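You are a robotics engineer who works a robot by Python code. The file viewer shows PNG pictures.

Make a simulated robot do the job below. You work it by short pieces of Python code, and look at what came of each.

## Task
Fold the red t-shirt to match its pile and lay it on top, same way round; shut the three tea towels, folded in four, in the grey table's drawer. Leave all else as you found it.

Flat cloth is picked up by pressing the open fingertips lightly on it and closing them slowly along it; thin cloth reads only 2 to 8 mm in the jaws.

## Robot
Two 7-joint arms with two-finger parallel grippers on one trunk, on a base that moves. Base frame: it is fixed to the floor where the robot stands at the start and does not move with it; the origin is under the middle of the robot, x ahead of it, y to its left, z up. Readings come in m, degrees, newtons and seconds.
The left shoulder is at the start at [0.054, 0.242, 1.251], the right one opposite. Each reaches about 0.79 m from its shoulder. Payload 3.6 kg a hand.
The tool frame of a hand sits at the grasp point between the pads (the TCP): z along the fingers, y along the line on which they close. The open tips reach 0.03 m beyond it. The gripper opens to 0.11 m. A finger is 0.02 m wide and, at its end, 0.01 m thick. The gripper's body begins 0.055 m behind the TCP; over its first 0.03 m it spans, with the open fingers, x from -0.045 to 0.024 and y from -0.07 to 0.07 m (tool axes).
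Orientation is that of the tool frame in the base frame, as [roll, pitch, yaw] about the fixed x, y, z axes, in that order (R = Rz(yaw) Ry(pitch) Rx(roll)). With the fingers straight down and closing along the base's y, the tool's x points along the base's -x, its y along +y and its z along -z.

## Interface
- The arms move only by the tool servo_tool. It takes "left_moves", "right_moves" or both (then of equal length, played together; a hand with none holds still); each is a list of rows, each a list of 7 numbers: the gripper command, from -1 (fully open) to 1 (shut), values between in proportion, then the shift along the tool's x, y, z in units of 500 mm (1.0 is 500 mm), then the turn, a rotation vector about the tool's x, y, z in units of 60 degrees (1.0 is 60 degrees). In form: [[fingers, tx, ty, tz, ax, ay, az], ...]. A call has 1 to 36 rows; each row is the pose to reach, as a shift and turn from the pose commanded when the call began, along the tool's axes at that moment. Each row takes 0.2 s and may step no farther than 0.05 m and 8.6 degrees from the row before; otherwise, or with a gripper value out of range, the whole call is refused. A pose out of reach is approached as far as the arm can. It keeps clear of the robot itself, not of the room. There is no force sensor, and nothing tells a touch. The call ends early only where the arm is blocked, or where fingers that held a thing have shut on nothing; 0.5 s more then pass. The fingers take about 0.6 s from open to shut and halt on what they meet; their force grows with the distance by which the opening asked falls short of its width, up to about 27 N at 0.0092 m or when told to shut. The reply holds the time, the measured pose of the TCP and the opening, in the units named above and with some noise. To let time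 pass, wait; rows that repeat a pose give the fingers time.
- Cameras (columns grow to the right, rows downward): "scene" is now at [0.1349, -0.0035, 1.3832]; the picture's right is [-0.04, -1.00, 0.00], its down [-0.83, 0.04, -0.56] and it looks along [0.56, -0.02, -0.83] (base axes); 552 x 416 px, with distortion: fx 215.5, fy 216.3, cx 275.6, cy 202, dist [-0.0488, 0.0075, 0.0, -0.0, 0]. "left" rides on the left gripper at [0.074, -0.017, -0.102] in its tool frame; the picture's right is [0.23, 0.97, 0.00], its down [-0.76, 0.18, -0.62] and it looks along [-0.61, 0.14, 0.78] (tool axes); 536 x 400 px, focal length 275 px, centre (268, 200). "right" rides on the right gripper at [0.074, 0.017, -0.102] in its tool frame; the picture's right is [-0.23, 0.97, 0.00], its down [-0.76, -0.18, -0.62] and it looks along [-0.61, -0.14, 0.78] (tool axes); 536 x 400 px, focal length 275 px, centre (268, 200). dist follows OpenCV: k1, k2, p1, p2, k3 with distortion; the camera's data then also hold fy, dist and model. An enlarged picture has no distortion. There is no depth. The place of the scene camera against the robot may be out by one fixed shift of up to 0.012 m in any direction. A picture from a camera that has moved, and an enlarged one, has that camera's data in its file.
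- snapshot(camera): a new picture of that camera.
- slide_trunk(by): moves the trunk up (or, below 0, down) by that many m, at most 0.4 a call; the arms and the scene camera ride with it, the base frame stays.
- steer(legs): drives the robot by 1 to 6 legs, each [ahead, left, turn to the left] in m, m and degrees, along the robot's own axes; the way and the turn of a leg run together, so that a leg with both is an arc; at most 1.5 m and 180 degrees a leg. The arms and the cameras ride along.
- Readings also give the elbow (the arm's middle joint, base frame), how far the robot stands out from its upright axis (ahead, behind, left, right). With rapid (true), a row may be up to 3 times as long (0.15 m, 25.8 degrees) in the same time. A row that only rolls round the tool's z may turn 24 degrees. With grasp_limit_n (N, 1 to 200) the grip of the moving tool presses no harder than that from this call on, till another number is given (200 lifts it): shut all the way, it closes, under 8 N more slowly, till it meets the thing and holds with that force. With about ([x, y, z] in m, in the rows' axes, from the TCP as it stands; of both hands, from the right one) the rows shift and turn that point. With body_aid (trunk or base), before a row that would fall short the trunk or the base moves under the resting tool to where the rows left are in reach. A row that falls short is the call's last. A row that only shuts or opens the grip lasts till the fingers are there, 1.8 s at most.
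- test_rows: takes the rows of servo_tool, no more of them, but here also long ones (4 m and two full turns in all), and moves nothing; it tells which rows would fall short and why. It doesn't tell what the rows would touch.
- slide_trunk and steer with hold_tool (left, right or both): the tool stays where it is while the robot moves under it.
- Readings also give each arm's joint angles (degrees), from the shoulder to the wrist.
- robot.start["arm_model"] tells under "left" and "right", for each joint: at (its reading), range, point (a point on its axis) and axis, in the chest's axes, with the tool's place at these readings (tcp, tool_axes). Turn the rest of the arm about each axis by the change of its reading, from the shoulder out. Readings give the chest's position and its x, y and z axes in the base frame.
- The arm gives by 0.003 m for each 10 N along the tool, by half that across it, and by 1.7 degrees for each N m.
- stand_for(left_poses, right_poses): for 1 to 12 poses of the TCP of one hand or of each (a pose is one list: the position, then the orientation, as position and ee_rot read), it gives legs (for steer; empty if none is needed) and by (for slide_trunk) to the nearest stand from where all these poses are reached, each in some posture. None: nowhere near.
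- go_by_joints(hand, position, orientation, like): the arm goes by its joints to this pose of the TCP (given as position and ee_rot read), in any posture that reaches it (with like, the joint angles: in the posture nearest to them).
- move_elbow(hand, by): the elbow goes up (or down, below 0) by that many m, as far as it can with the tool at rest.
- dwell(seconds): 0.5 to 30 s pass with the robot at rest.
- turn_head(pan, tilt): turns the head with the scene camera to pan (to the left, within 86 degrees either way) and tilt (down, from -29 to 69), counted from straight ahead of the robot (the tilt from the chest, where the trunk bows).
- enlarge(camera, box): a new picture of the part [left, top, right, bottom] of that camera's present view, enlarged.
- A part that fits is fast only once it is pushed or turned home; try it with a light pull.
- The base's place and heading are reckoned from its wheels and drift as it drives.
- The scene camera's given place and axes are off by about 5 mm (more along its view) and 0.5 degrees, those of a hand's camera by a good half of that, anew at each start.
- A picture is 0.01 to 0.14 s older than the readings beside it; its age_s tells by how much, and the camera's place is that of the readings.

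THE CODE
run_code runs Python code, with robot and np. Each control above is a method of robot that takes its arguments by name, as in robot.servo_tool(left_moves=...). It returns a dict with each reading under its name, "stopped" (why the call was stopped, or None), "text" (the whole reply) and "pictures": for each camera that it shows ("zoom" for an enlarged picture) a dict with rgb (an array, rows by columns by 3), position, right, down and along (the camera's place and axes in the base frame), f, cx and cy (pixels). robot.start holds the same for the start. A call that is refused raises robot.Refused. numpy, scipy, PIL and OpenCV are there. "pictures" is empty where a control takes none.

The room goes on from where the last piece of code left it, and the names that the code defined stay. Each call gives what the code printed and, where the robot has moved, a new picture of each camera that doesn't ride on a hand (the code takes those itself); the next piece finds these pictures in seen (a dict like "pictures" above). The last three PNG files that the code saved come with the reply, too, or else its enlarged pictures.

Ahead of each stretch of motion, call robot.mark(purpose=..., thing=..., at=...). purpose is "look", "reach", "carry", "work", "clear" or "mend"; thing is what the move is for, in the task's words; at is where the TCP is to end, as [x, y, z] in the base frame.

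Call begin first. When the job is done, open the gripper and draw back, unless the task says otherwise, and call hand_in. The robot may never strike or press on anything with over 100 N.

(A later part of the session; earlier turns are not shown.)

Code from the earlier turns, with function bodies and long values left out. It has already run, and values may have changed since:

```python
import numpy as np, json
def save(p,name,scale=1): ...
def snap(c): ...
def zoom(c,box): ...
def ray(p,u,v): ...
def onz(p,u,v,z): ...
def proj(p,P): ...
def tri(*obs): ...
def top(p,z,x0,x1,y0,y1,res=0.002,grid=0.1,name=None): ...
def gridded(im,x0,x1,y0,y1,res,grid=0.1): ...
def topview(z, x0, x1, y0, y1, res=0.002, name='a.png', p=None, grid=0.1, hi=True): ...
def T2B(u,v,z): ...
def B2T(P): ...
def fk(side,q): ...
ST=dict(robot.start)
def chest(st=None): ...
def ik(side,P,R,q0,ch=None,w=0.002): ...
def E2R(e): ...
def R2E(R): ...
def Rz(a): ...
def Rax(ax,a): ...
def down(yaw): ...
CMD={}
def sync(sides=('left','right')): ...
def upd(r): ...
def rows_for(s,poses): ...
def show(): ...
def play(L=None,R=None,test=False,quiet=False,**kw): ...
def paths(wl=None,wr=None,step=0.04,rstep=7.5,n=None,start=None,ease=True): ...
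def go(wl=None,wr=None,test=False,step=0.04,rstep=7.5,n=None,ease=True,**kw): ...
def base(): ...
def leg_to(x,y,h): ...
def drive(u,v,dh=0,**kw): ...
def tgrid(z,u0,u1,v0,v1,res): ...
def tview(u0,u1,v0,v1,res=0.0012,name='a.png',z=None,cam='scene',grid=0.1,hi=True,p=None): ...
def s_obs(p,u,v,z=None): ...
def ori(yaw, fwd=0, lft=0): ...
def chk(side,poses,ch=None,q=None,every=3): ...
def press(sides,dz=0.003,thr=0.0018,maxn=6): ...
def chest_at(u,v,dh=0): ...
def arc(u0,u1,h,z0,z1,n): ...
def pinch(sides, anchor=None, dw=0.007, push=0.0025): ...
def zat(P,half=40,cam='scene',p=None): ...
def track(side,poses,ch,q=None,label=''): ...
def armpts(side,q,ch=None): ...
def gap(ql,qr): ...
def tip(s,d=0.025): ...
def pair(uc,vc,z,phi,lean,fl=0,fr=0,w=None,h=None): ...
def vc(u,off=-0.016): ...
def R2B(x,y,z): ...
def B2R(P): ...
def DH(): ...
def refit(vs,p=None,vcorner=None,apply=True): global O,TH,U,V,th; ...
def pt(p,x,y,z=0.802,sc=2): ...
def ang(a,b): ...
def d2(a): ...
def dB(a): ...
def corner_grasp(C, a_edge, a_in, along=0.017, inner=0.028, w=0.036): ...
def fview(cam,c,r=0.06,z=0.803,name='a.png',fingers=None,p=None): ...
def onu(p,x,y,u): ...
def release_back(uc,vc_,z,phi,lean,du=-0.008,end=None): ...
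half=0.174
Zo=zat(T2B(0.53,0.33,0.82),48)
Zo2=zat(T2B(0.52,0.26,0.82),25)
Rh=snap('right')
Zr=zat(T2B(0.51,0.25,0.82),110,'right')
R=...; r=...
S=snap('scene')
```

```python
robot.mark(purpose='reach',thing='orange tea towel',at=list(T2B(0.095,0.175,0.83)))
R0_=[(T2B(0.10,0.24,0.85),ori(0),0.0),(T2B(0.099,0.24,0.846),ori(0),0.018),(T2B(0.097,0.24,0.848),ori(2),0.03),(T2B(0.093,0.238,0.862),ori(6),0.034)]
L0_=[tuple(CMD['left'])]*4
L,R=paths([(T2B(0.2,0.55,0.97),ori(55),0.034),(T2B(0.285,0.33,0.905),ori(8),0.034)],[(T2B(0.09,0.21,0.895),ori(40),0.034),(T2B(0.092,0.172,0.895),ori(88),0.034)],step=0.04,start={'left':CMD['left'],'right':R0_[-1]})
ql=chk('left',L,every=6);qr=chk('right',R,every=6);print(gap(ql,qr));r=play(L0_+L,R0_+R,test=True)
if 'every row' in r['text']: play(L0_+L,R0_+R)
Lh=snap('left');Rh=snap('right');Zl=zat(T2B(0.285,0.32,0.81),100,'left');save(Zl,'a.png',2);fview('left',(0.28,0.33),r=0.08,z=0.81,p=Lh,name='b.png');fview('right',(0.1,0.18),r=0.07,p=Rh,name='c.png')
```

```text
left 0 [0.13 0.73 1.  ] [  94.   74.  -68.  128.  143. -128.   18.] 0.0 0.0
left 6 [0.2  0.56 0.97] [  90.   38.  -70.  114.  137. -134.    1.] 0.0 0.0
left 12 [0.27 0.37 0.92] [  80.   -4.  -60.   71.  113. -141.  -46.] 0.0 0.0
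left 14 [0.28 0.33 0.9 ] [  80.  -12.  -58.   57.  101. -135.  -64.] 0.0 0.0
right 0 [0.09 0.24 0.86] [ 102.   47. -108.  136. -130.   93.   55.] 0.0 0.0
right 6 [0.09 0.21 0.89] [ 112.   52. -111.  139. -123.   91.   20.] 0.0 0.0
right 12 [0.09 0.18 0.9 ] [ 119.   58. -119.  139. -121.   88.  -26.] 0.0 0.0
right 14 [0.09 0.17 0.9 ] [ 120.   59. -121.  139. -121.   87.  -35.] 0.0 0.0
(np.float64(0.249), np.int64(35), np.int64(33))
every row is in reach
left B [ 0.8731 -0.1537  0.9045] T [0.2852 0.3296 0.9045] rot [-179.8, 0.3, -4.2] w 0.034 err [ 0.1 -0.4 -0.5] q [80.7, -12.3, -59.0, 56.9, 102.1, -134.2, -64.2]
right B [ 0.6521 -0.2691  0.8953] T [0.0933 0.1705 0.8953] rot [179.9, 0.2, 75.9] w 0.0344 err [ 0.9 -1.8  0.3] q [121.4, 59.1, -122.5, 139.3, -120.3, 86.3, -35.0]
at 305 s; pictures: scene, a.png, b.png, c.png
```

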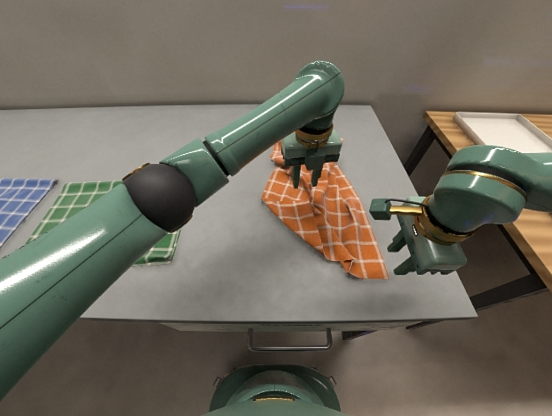

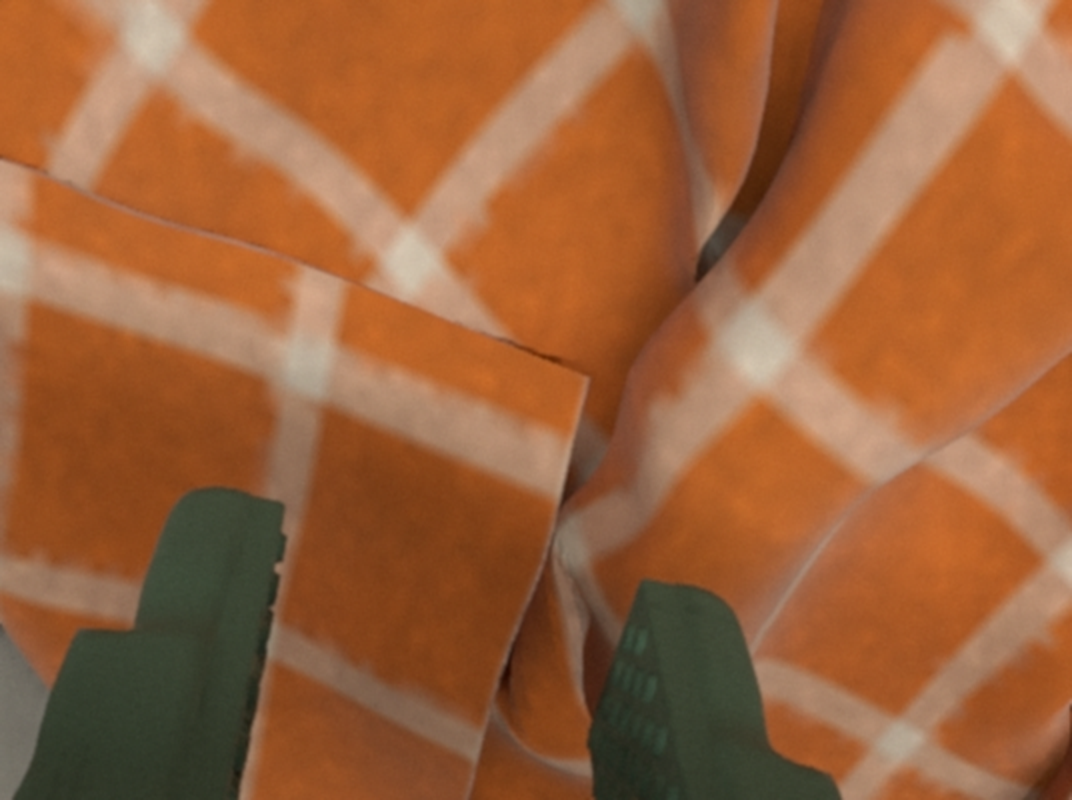

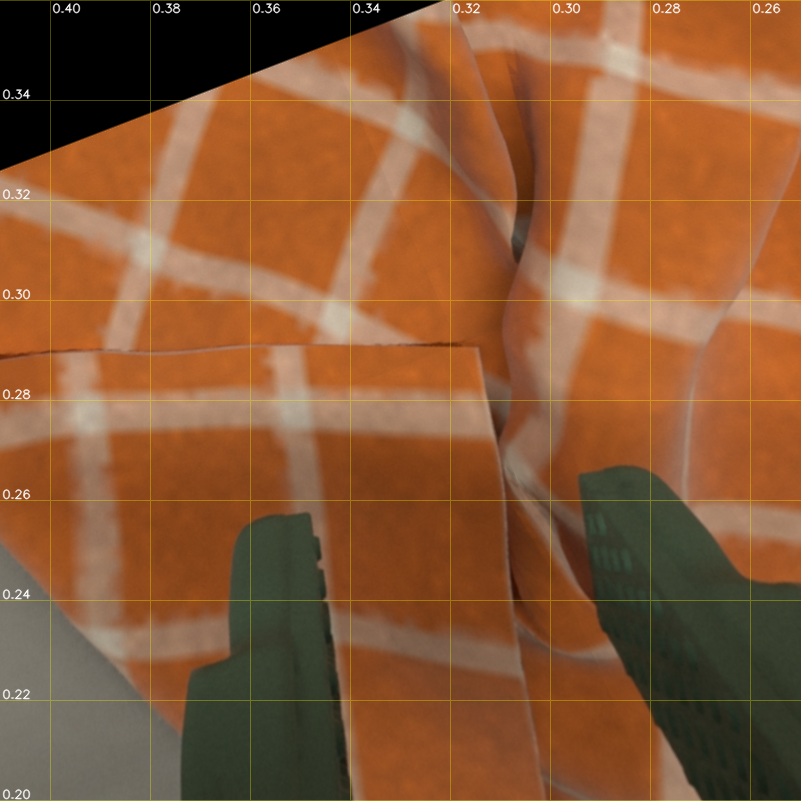

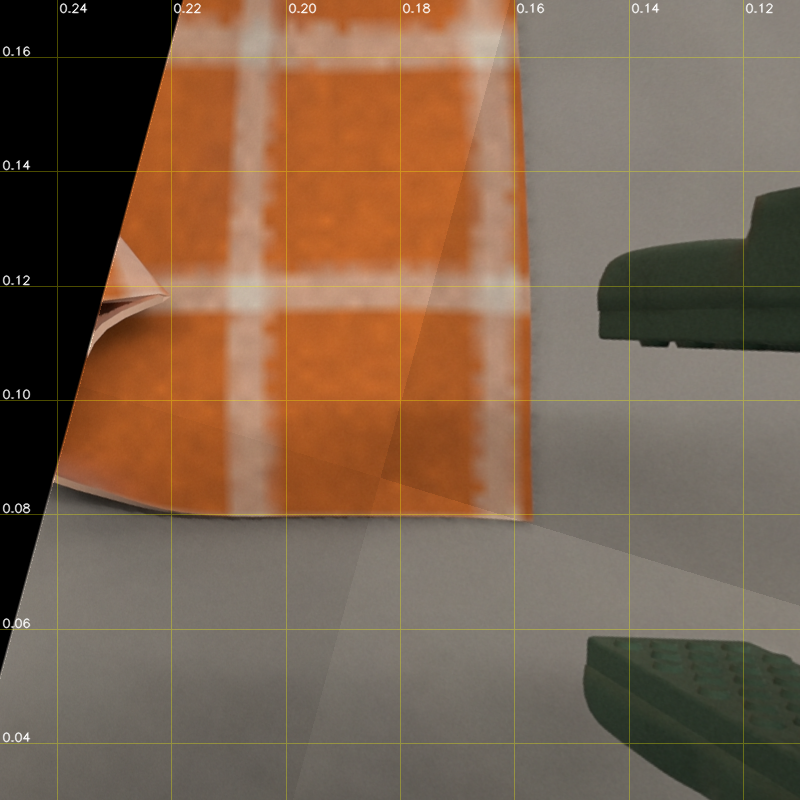

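```python
gD=corner_grasp([0.079,0.157],1,91,along=0.015,inner=0.022,w=0.034)
L,R=paths([(T2B(0.36,0.40,0.93),ori(10)),(T2B(0.39,0.44,0.94),ori(12))],[(T2B(*gD,0.865),ori(2),0.034),(T2B(*gD,0.8285),)],step=0.018)
r=play(L,R,test=True)
if 'every row' in r['text']:
    play(L,R)
    save(snap('right'),'a.png',1)
    if ST['right_position'][2]-CMD['right'][0][2]>0.001:
        pinch(['right'],None,dw=0.007,push=0.0025)
save(snap('right'),'b.png',2)
```

```text
every row is in reach
left B [ 0.9984 -0.0679  0.9392] T [0.3897 0.4398 0.9392] rot [-179.9, 0.1, -0.4] w 0.034 err [-0.3 -0.1 -0.8] q [92.5, -9.8, -51.3, 28.7, 93.4, -124.3, -93.0]
right B [ 0.6518 -0.2784  0.8306] T [0.0949 0.1613 0.8306] rot [-179.8, 0.1, -9.9] w 0.0342 err [ 0.8 -1.1  2.1] q [102.2, 61.3, -115.8, 134.8, -132.8, 85.4, 49.3]
left B [ 0.9988 -0.0677  0.9396] T [0.3901 0.4401 0.9396] rot [-179.9, 0.1, -0.4] w 0.034 err [ 0.1  0.1 -0.4] q [92.7, -10.0, -51.3, 28.2, 93.3, -124.1, -93.3]
right B [ 0.6518 -0.2779  0.8307] T [0.0948 0.1618 0.8307] rot [-179.9, 0.1, -10.0] w 0.0 err [ 0.8 -0.6  2.2] q [102.2, 61.1, -115.7, 134.8, -132.8, 85.6, 49.3]
at 316 s; pictures: scene, a.png, b.png
```

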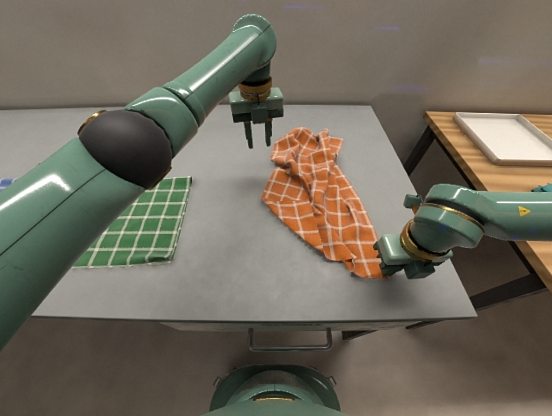

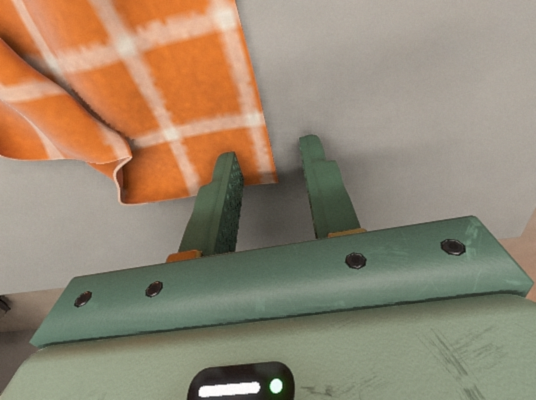

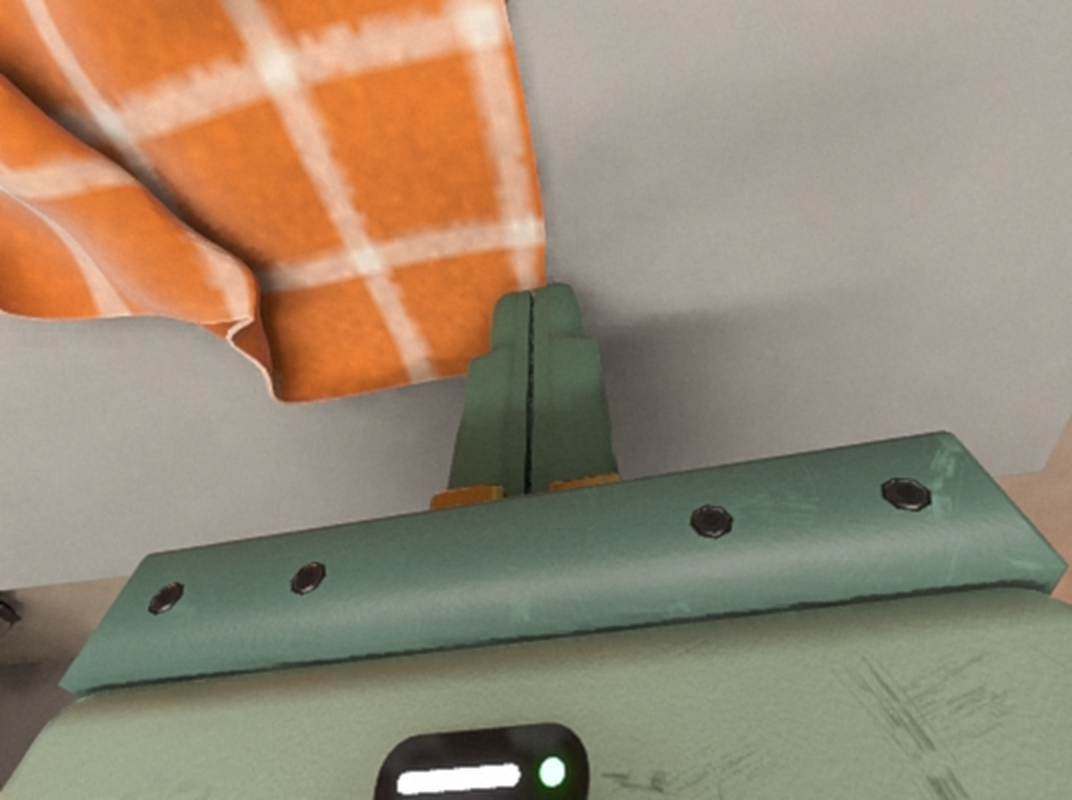

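```python
robot.mark(purpose='mend',thing='orange tea towel',at=list(T2B(0.095,0.172,0.83)))
Rh=snap('right');print(pt(Rh,545,270),pt(Rh,420,383))
e=pt(Rh,545,275)[1]
gD=np.array([0.094,e+0.007+0.016])
R=[(T2B(0.094,0.162,0.84),ori(2),0.0),(T2B(0.094,0.166,0.846),ori(2),0.018),(T2B(*gD,0.846),ori(2),0.032),(T2B(*gD,0.843),ori(2),0.032),(T2B(*gD,0.835),ori(2),0.032),(T2B(*gD,0.8285),ori(2),0.032)]
play(None,R)
save(snap('right'),'a.png',1)
pinch(['right'],None,dw=0.007,push=0.0025)
save(snap('right'),'b.png',2)
```

```text
[0.10700407 0.15608817 0.802     ] [0.07824454 0.19945579 0.802     ]
left B [ 0.9989 -0.0678  0.9395] T [0.3902 0.44   0.9395] rot [-179.9, 0.1, -0.4] w 0.034 err [ 0.2 -0.  -0.5] q [92.7, -10.0, -51.3, 28.2, 93.2, -124.1, -93.4]
right B [ 0.6556 -0.2619  0.8308] T [0.0952 0.1782 0.8308] rot [-180.0, 0.1, -10.0] w 0.0319 err [ 0.9 -1.3  2.3] q [100.9, 57.8, -114.2, 134.7, -133.4, 86.7, 52.3]
left B [ 0.9989 -0.0678  0.9395] T [0.3902 0.44   0.9395] rot [-179.9, 0.1, -0.4] w 0.034 err [ 0.2 -0.  -0.5] q [92.7, -10.0, -51.3, 28.2, 93.3, -124.1, -93.3]
right B [ 0.6558 -0.2612  0.8308] T [0.0952 0.179  0.8308] rot [180.0, 0.1, -10.2] w 0.0025 err [ 1.1 -0.6  2.3] q [100.8, 57.6, -114.1, 134.7, -133.4, 86.8, 52.6]
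at 320 s; pictures: scene, a.png, b.png
```

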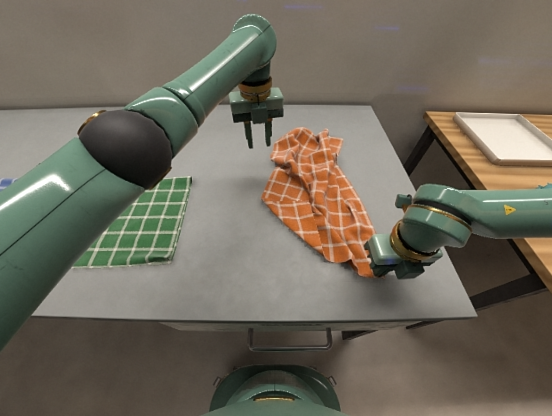

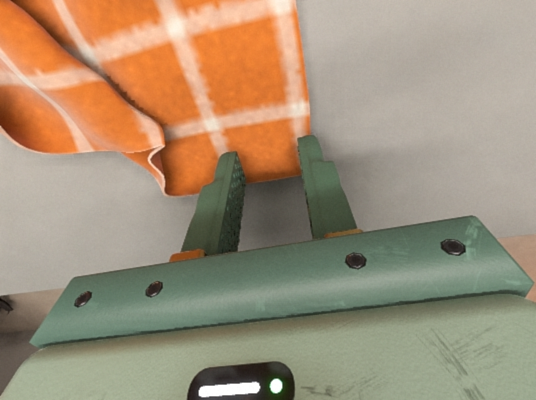

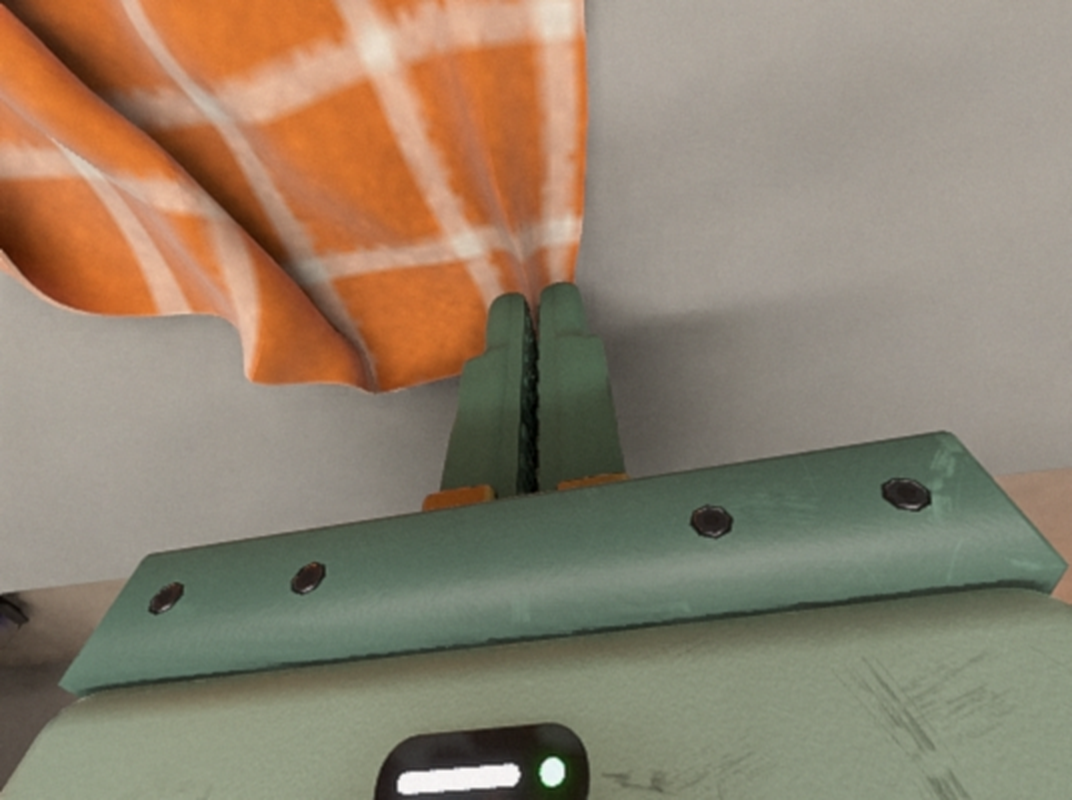

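```python
robot.mark(purpose='work',thing='orange tea towel',at=list(T2B(0.07,0.15,1.06)))
_,R=paths(None,[(T2B(0.085,0.17,0.92),ori(2)),(T2B(0.07,0.15,1.06),ori(2))],step=0.03)
r=play(None,R,test=True)
if 'every row' in r['text']: play(None,R)
S=snap('scene');im=tview(0.0,0.7,0.0,0.65,0.0007,p=S,grid=0.05,name='a.png')
```

```text
every row is in reach
left B [ 0.999  -0.0679  0.9394] T [0.3903 0.4399 0.9394] rot [-179.9, 0.1, -0.4] w 0.034 err [ 0.3 -0.1 -0.6] q [92.7, -9.8, -51.2, 28.7, 93.5, -124.5, -92.9]
right B [ 0.6255 -0.2854  1.06  ] T [0.0707 0.149  1.06  ] rot [180.0, 0.1, -10.1] w 0.0025 err [ 0.5 -1.2  0. ] q [135.1, 67.5, -96.9, 138.3, -103.7, 118.9, 29.2]
at 323 s; pictures: scene, a.png
```

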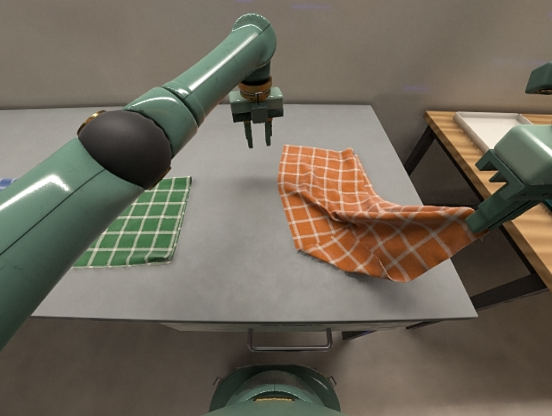

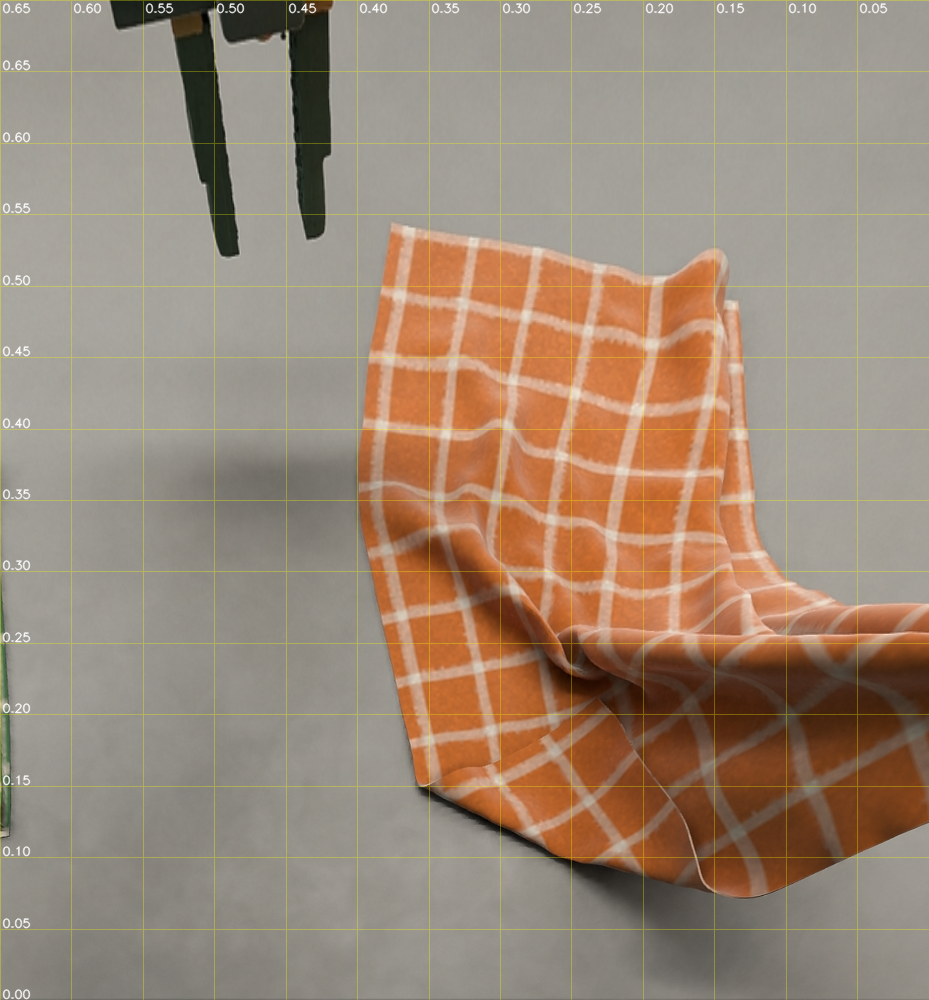

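```python
for z,f,u in((1.24,20,0.09),(1.24,30,0.11),(1.22,35,0.12)):
    _,R=paths(None,[(T2B(u,0.13,z),ori(2,f))],step=0.03);r=play(None,R,test=True)
    if 'every row' in r['text']: play(None,R);break
S=snap('scene');im=tview(0.0,0.7,0.0,0.65,0.0007,p=S,grid=0.05,name='a.png')
```

```text
every row is in reach
left B [ 0.9991 -0.0678  0.9393] T [0.3904 0.44   0.9393] rot [-179.9, 0.1, -0.4] w 0.034 err [ 0.4 -0.  -0.7] q [92.7, -9.8, -51.2, 28.6, 93.5, -124.5, -92.9]
right B [ 0.641  -0.3093  1.2395] T [0.0909 0.1288 1.2395] rot [179.5, -19.8, -9.9] w 0.0025 err [ 0.6 -1.3 -0.5] q [158.1, 62.5, -90.2, 119.9, -111.1, 138.9, 7.5]
at 326 s; pictures: scene, a.png
```

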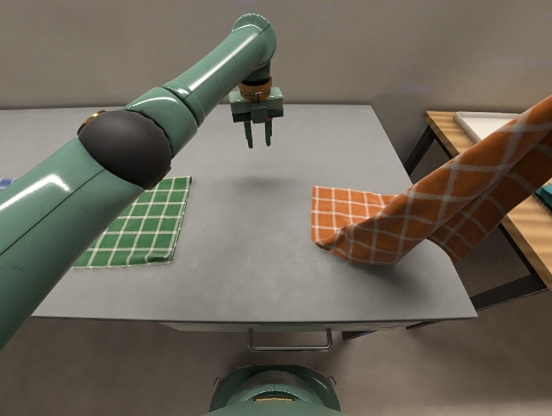

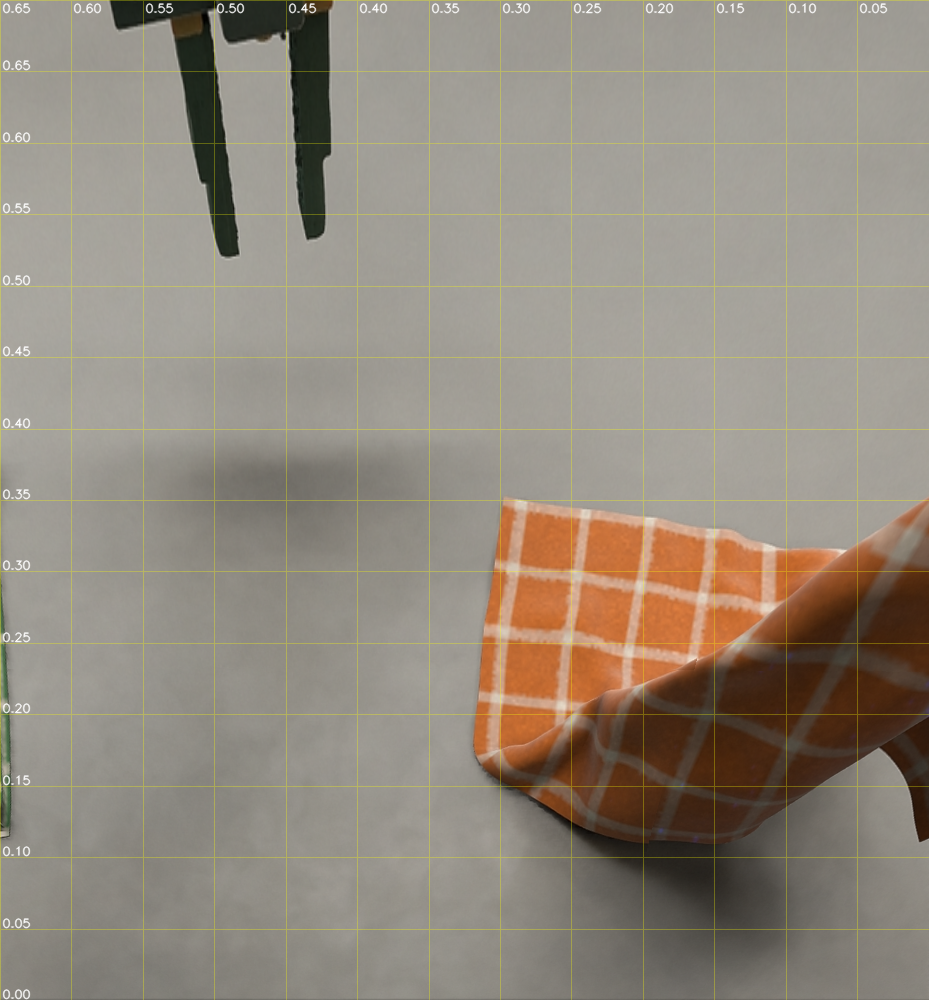

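```python
robot.mark(purpose='reach',thing='orange tea towel',at=list(T2B(0.33,0.285,0.83)))
def tipat(uv,z,R,d=0.03): return T2B(uv[0],uv[1],z)-d*R[:,2]
RB=Rz(-10)@ori(90,0,-20)
gB=corner_grasp([0.351,0.295],260,170,along=0.016,inner=0.035,w=0.03)
L,_=paths([(T2B(0.35,0.38,0.925),ori(45,0,-10),0.03),(tipat(gB,0.845,RB),RB,0.03)],None,step=0.03)
ql=chk('left',L,every=4);r=play(L,None,test=True)
if 'every row' in r['text']: play(L,None)
Lh=snap('left');save(Lh,'b.png',2);fview('left',gB,fingers=[(gB,170,0.03)],p=Lh)
```

```text
left 0 [0.39 0.44 0.94] [  92.   -9.  -51.   32.   95. -126.  -88.] 0.0 0.0
left 4 [0.36 0.39 0.93] [  85.   -6.  -51.   48.   99. -125.  -53.] 0.0 0.0
left 8 [0.34 0.33 0.9 ] [  82.  -12.  -51.   43.   96. -113.  -32.] 0.0 0.0
left 11 [0.33 0.29 0.87] [  82.  -17.  -51.   33.   91. -102.  -27.] 0.0 0.0
every row is in reach
left B [ 0.9093 -0.1996  0.8721] T [0.3302 0.2923 0.8721] rot [-179.9, 19.8, 68.0] w 0.0312 err [-0.2 -0.4 -1.1] q [81.4, -17.8, -49.8, 33.1, 89.8, -103.1, -26.5]
right B [ 0.6407 -0.3095  1.2392] T [0.0906 0.1286 1.2392] rot [179.5, -19.8, -9.9] w 0.0025 err [ 0.3 -1.5 -0.8] q [158.1, 62.5, -90.2, 119.9, -111.1, 138.8, 7.5]
at 330 s; pictures: scene, b.png, a.png
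```

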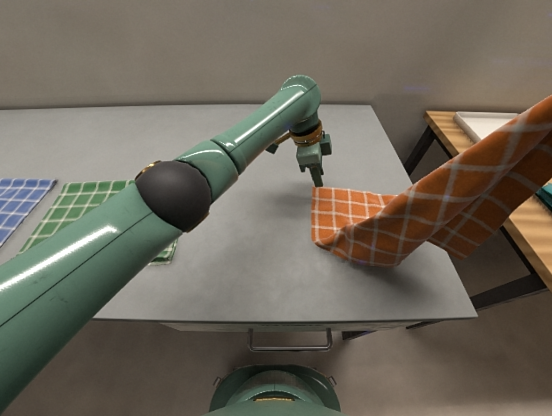

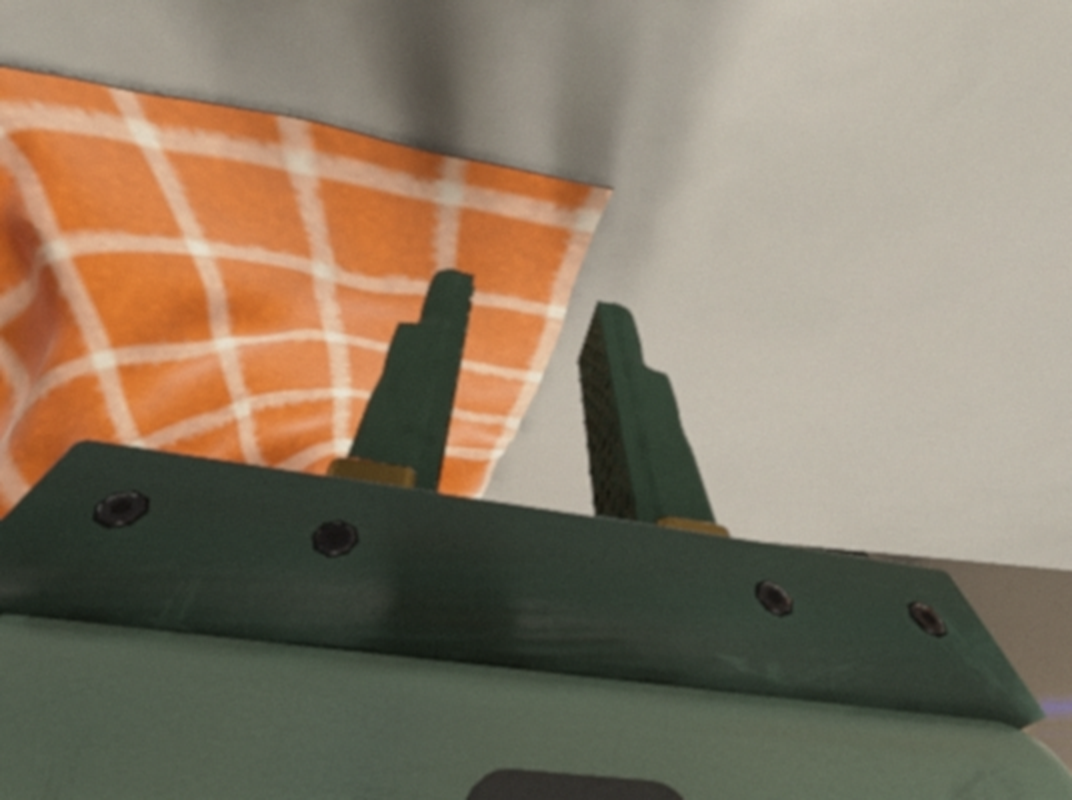

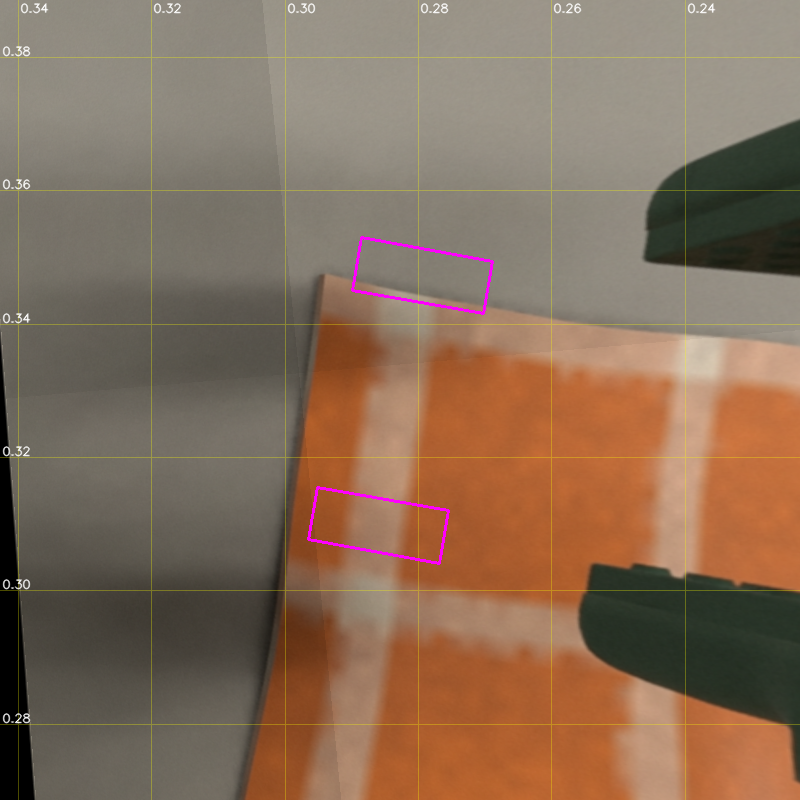

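```python
gB=np.array([0.3235,0.277])
P=tipat(gB,0.80,RB);P[2]=0.829
go([(P,RB,0.03)],None,step=0.012)
if ST['left_position'][2]-CMD['left'][0][2]>0.001:
    pinch(['left'],None,dw=0.007,push=0.0025)
save(snap('left'),'b.png',2)
```

```text
left B [ 0.9034 -0.2038  0.8326] T [0.3253 0.287  0.8326] rot [180.0, 20.0, 67.8] w 0.0281 err [ 0.  -0.1  3.6] q [79.6, -20.4, -50.7, 25.9, 85.8, -95.4, -34.0]
right B [ 0.6398 -0.3089  1.2392] T [0.0896 0.129  1.2392] rot [179.5, -19.9, -9.9] w 0.0025 err [-0.6 -0.9 -0.8] q [158.0, 62.5, -90.2, 120.0, -111.1, 138.8, 7.6]
left B [ 0.9037 -0.2043  0.8327] T [0.3257 0.2866 0.8327] rot [-180.0, 19.9, 67.9] w 0.0025 err [ 0.3 -0.6  2.6] q [79.6, -20.4, -50.6, 25.9, 85.7, -95.4, -33.8]
right B [ 0.64   -0.3092  1.2393] T [0.0899 0.1287 1.2393] rot [179.5, -19.9, -9.9] w 0.0025 err [-0.4 -1.2 -0.7] q [158.1, 62.5, -90.2, 120.0, -111.1, 138.8, 7.5]
at 333 s; pictures: scene, b.png
```

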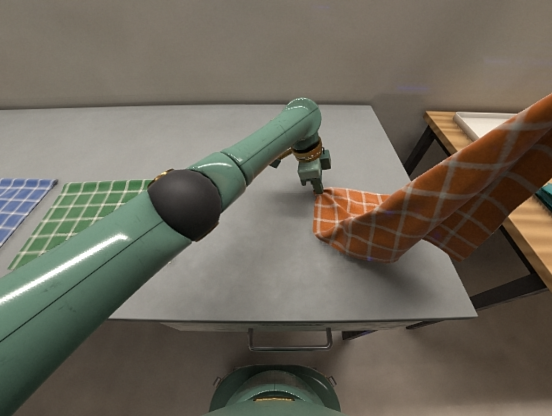

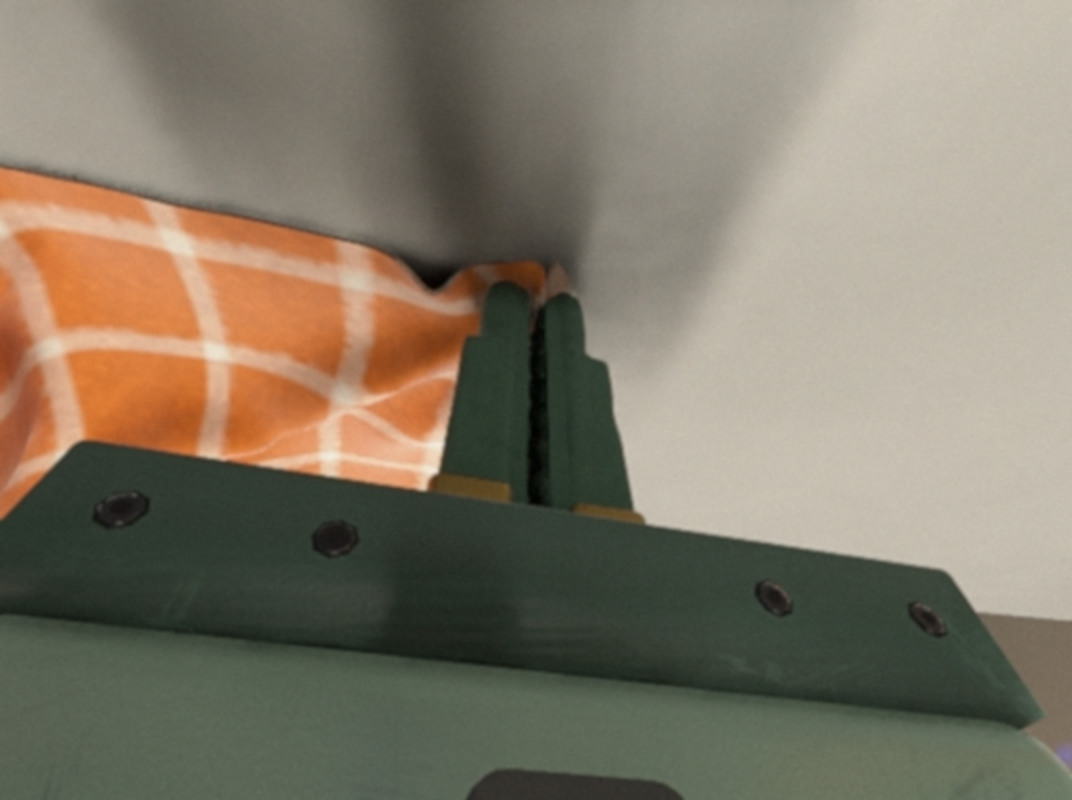

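```python
import inspect
show()
p=snap('scene'); save(p,'s.png',2)
tview(-0.1,0.8,-0.15,0.75,name='a.png',p=p)
```

```text
left B [ 0.9037 -0.2043  0.8327] T [0.3257 0.2866 0.8327] rot [-180.0, 19.9, 67.9] w 0.0025 err [ 0.3 -0.6  2.6] q [79.6, -20.4, -50.6, 25.9, 85.7, -95.4, -33.8]
right B [ 0.64   -0.3092  1.2393] T [0.0899 0.1287 1.2393] rot [179.5, -19.9, -9.9] w 0.0025 err [-0.4 -1.2 -0.7] q [158.1, 62.5, -90.2, 120.0, -111.1, 138.8, 7.5]
at 333 s; pictures: s.png, a.png
```

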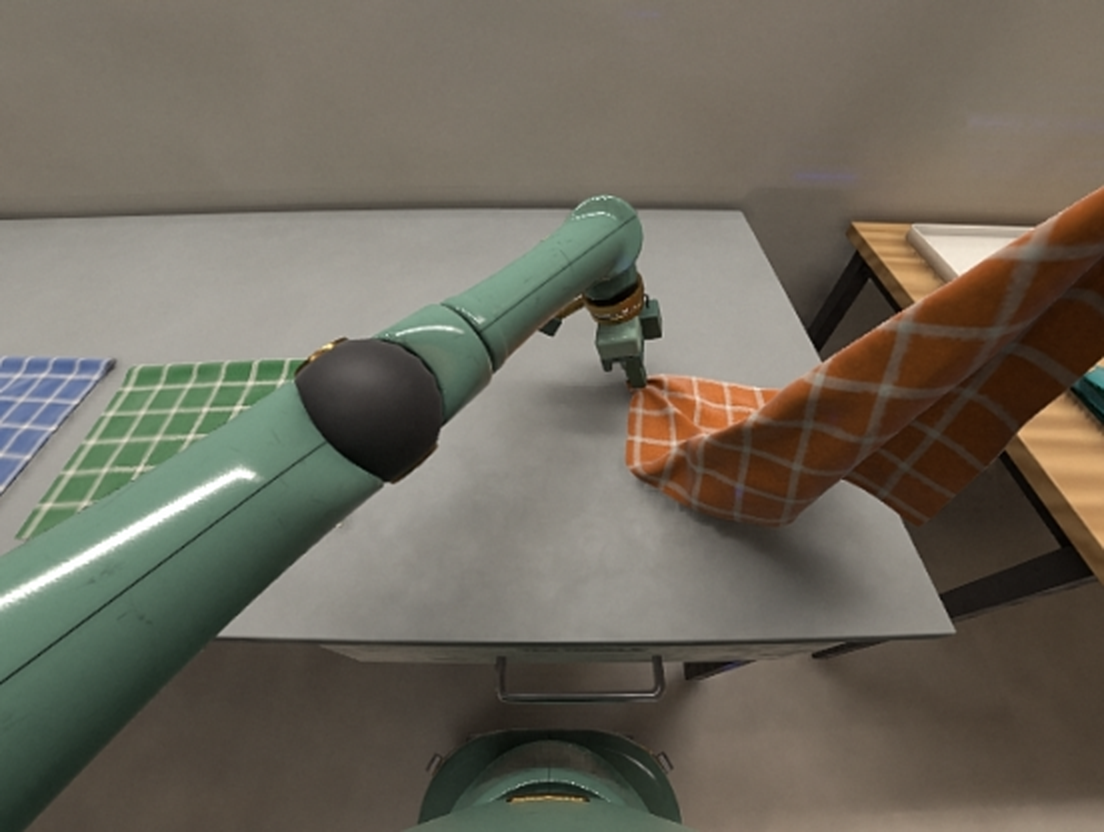

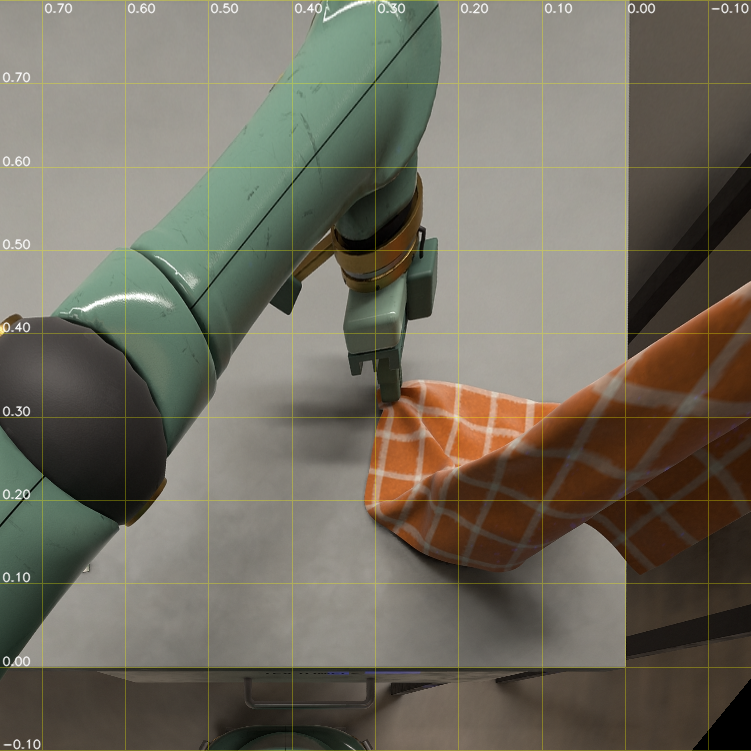

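```python
pl=snap('left');pr=snap('right');save(pl,'l.png',2);save(pr,'r.png',2)
print(half, base(), DH(), B2T([base()[0],base()[1],0]))
```

```text
0.174 [  0.3563   0.0341 -12.2   ] -0.09982096160517528 [-0.25950303  0.40493212  0.        ]
at 333 s; pictures: l.png, r.png
```

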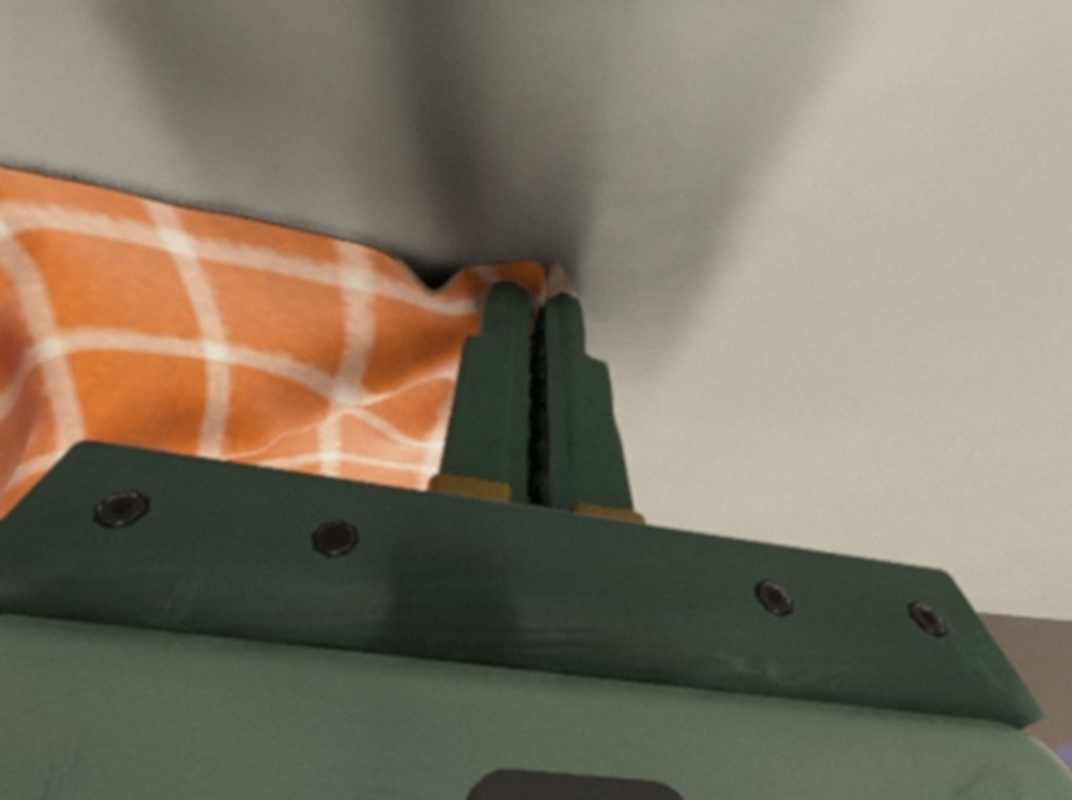

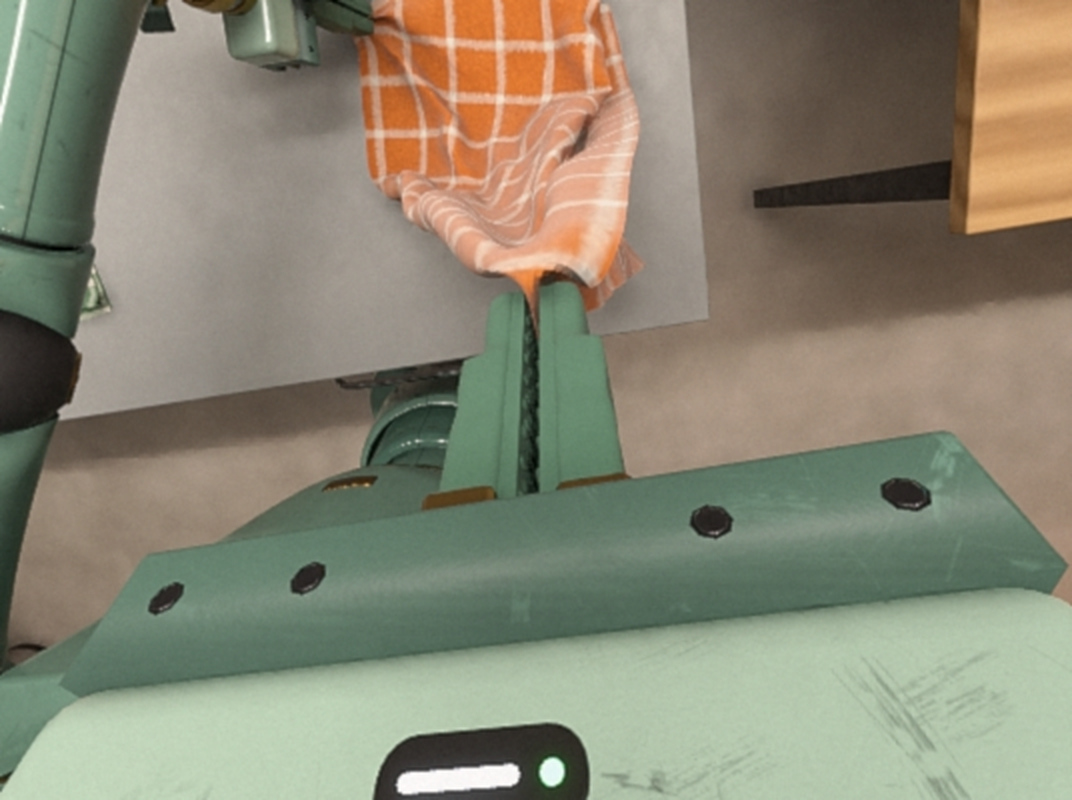

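```python
RL=ori(90,0,-8)
wl=[(T2B(0.325,0.33,0.842),CMD['left'][1],0.0),(T2B(0.31,0.56,0.845),RL,0.0)]
wr=[(T2B(0.09,0.145,1.235),ori(2,20),0.0),(T2B(0.08,0.27,1.17),ori(2,18),0.0)]
L,R=paths(wl,wr,step=0.03)
r=play(L,R,test=True)
if 'every row' in r['text']:
    robot.mark(purpose='work',thing='orange tea towel',at=[float(x) for x in wl[-1][0]])
    play(L,R)
    p=snap('scene');save(p,'s.png',2);tview(-0.1,0.6,-0.05,0.7,name='a.png',p=p);pr=snap('right');save(pr,'r.png',2)
```

```text
every row is in reach
left B [0.9454 0.0668 0.845 ] T [0.3097 0.5604 0.845 ] rot [179.9, 8.1, 77.8] w 0.0025 err [-0.3  0.5  0. ] q [67.3, 25.3, -52.2, 82.4, 103.9, -122.3, -4.4]
right B [ 0.6608 -0.1703  1.1692] T [0.0811 0.2689 1.1692] rot [179.6, -17.9, -10.0] w 0.0025 err [ 0.8 -1.3 -0.8] q [139.8, 40.2, -77.9, 129.2, -104.0, 122.3, 48.6]
at 337 s; pictures: scene, s.png, a.png, r.png
```

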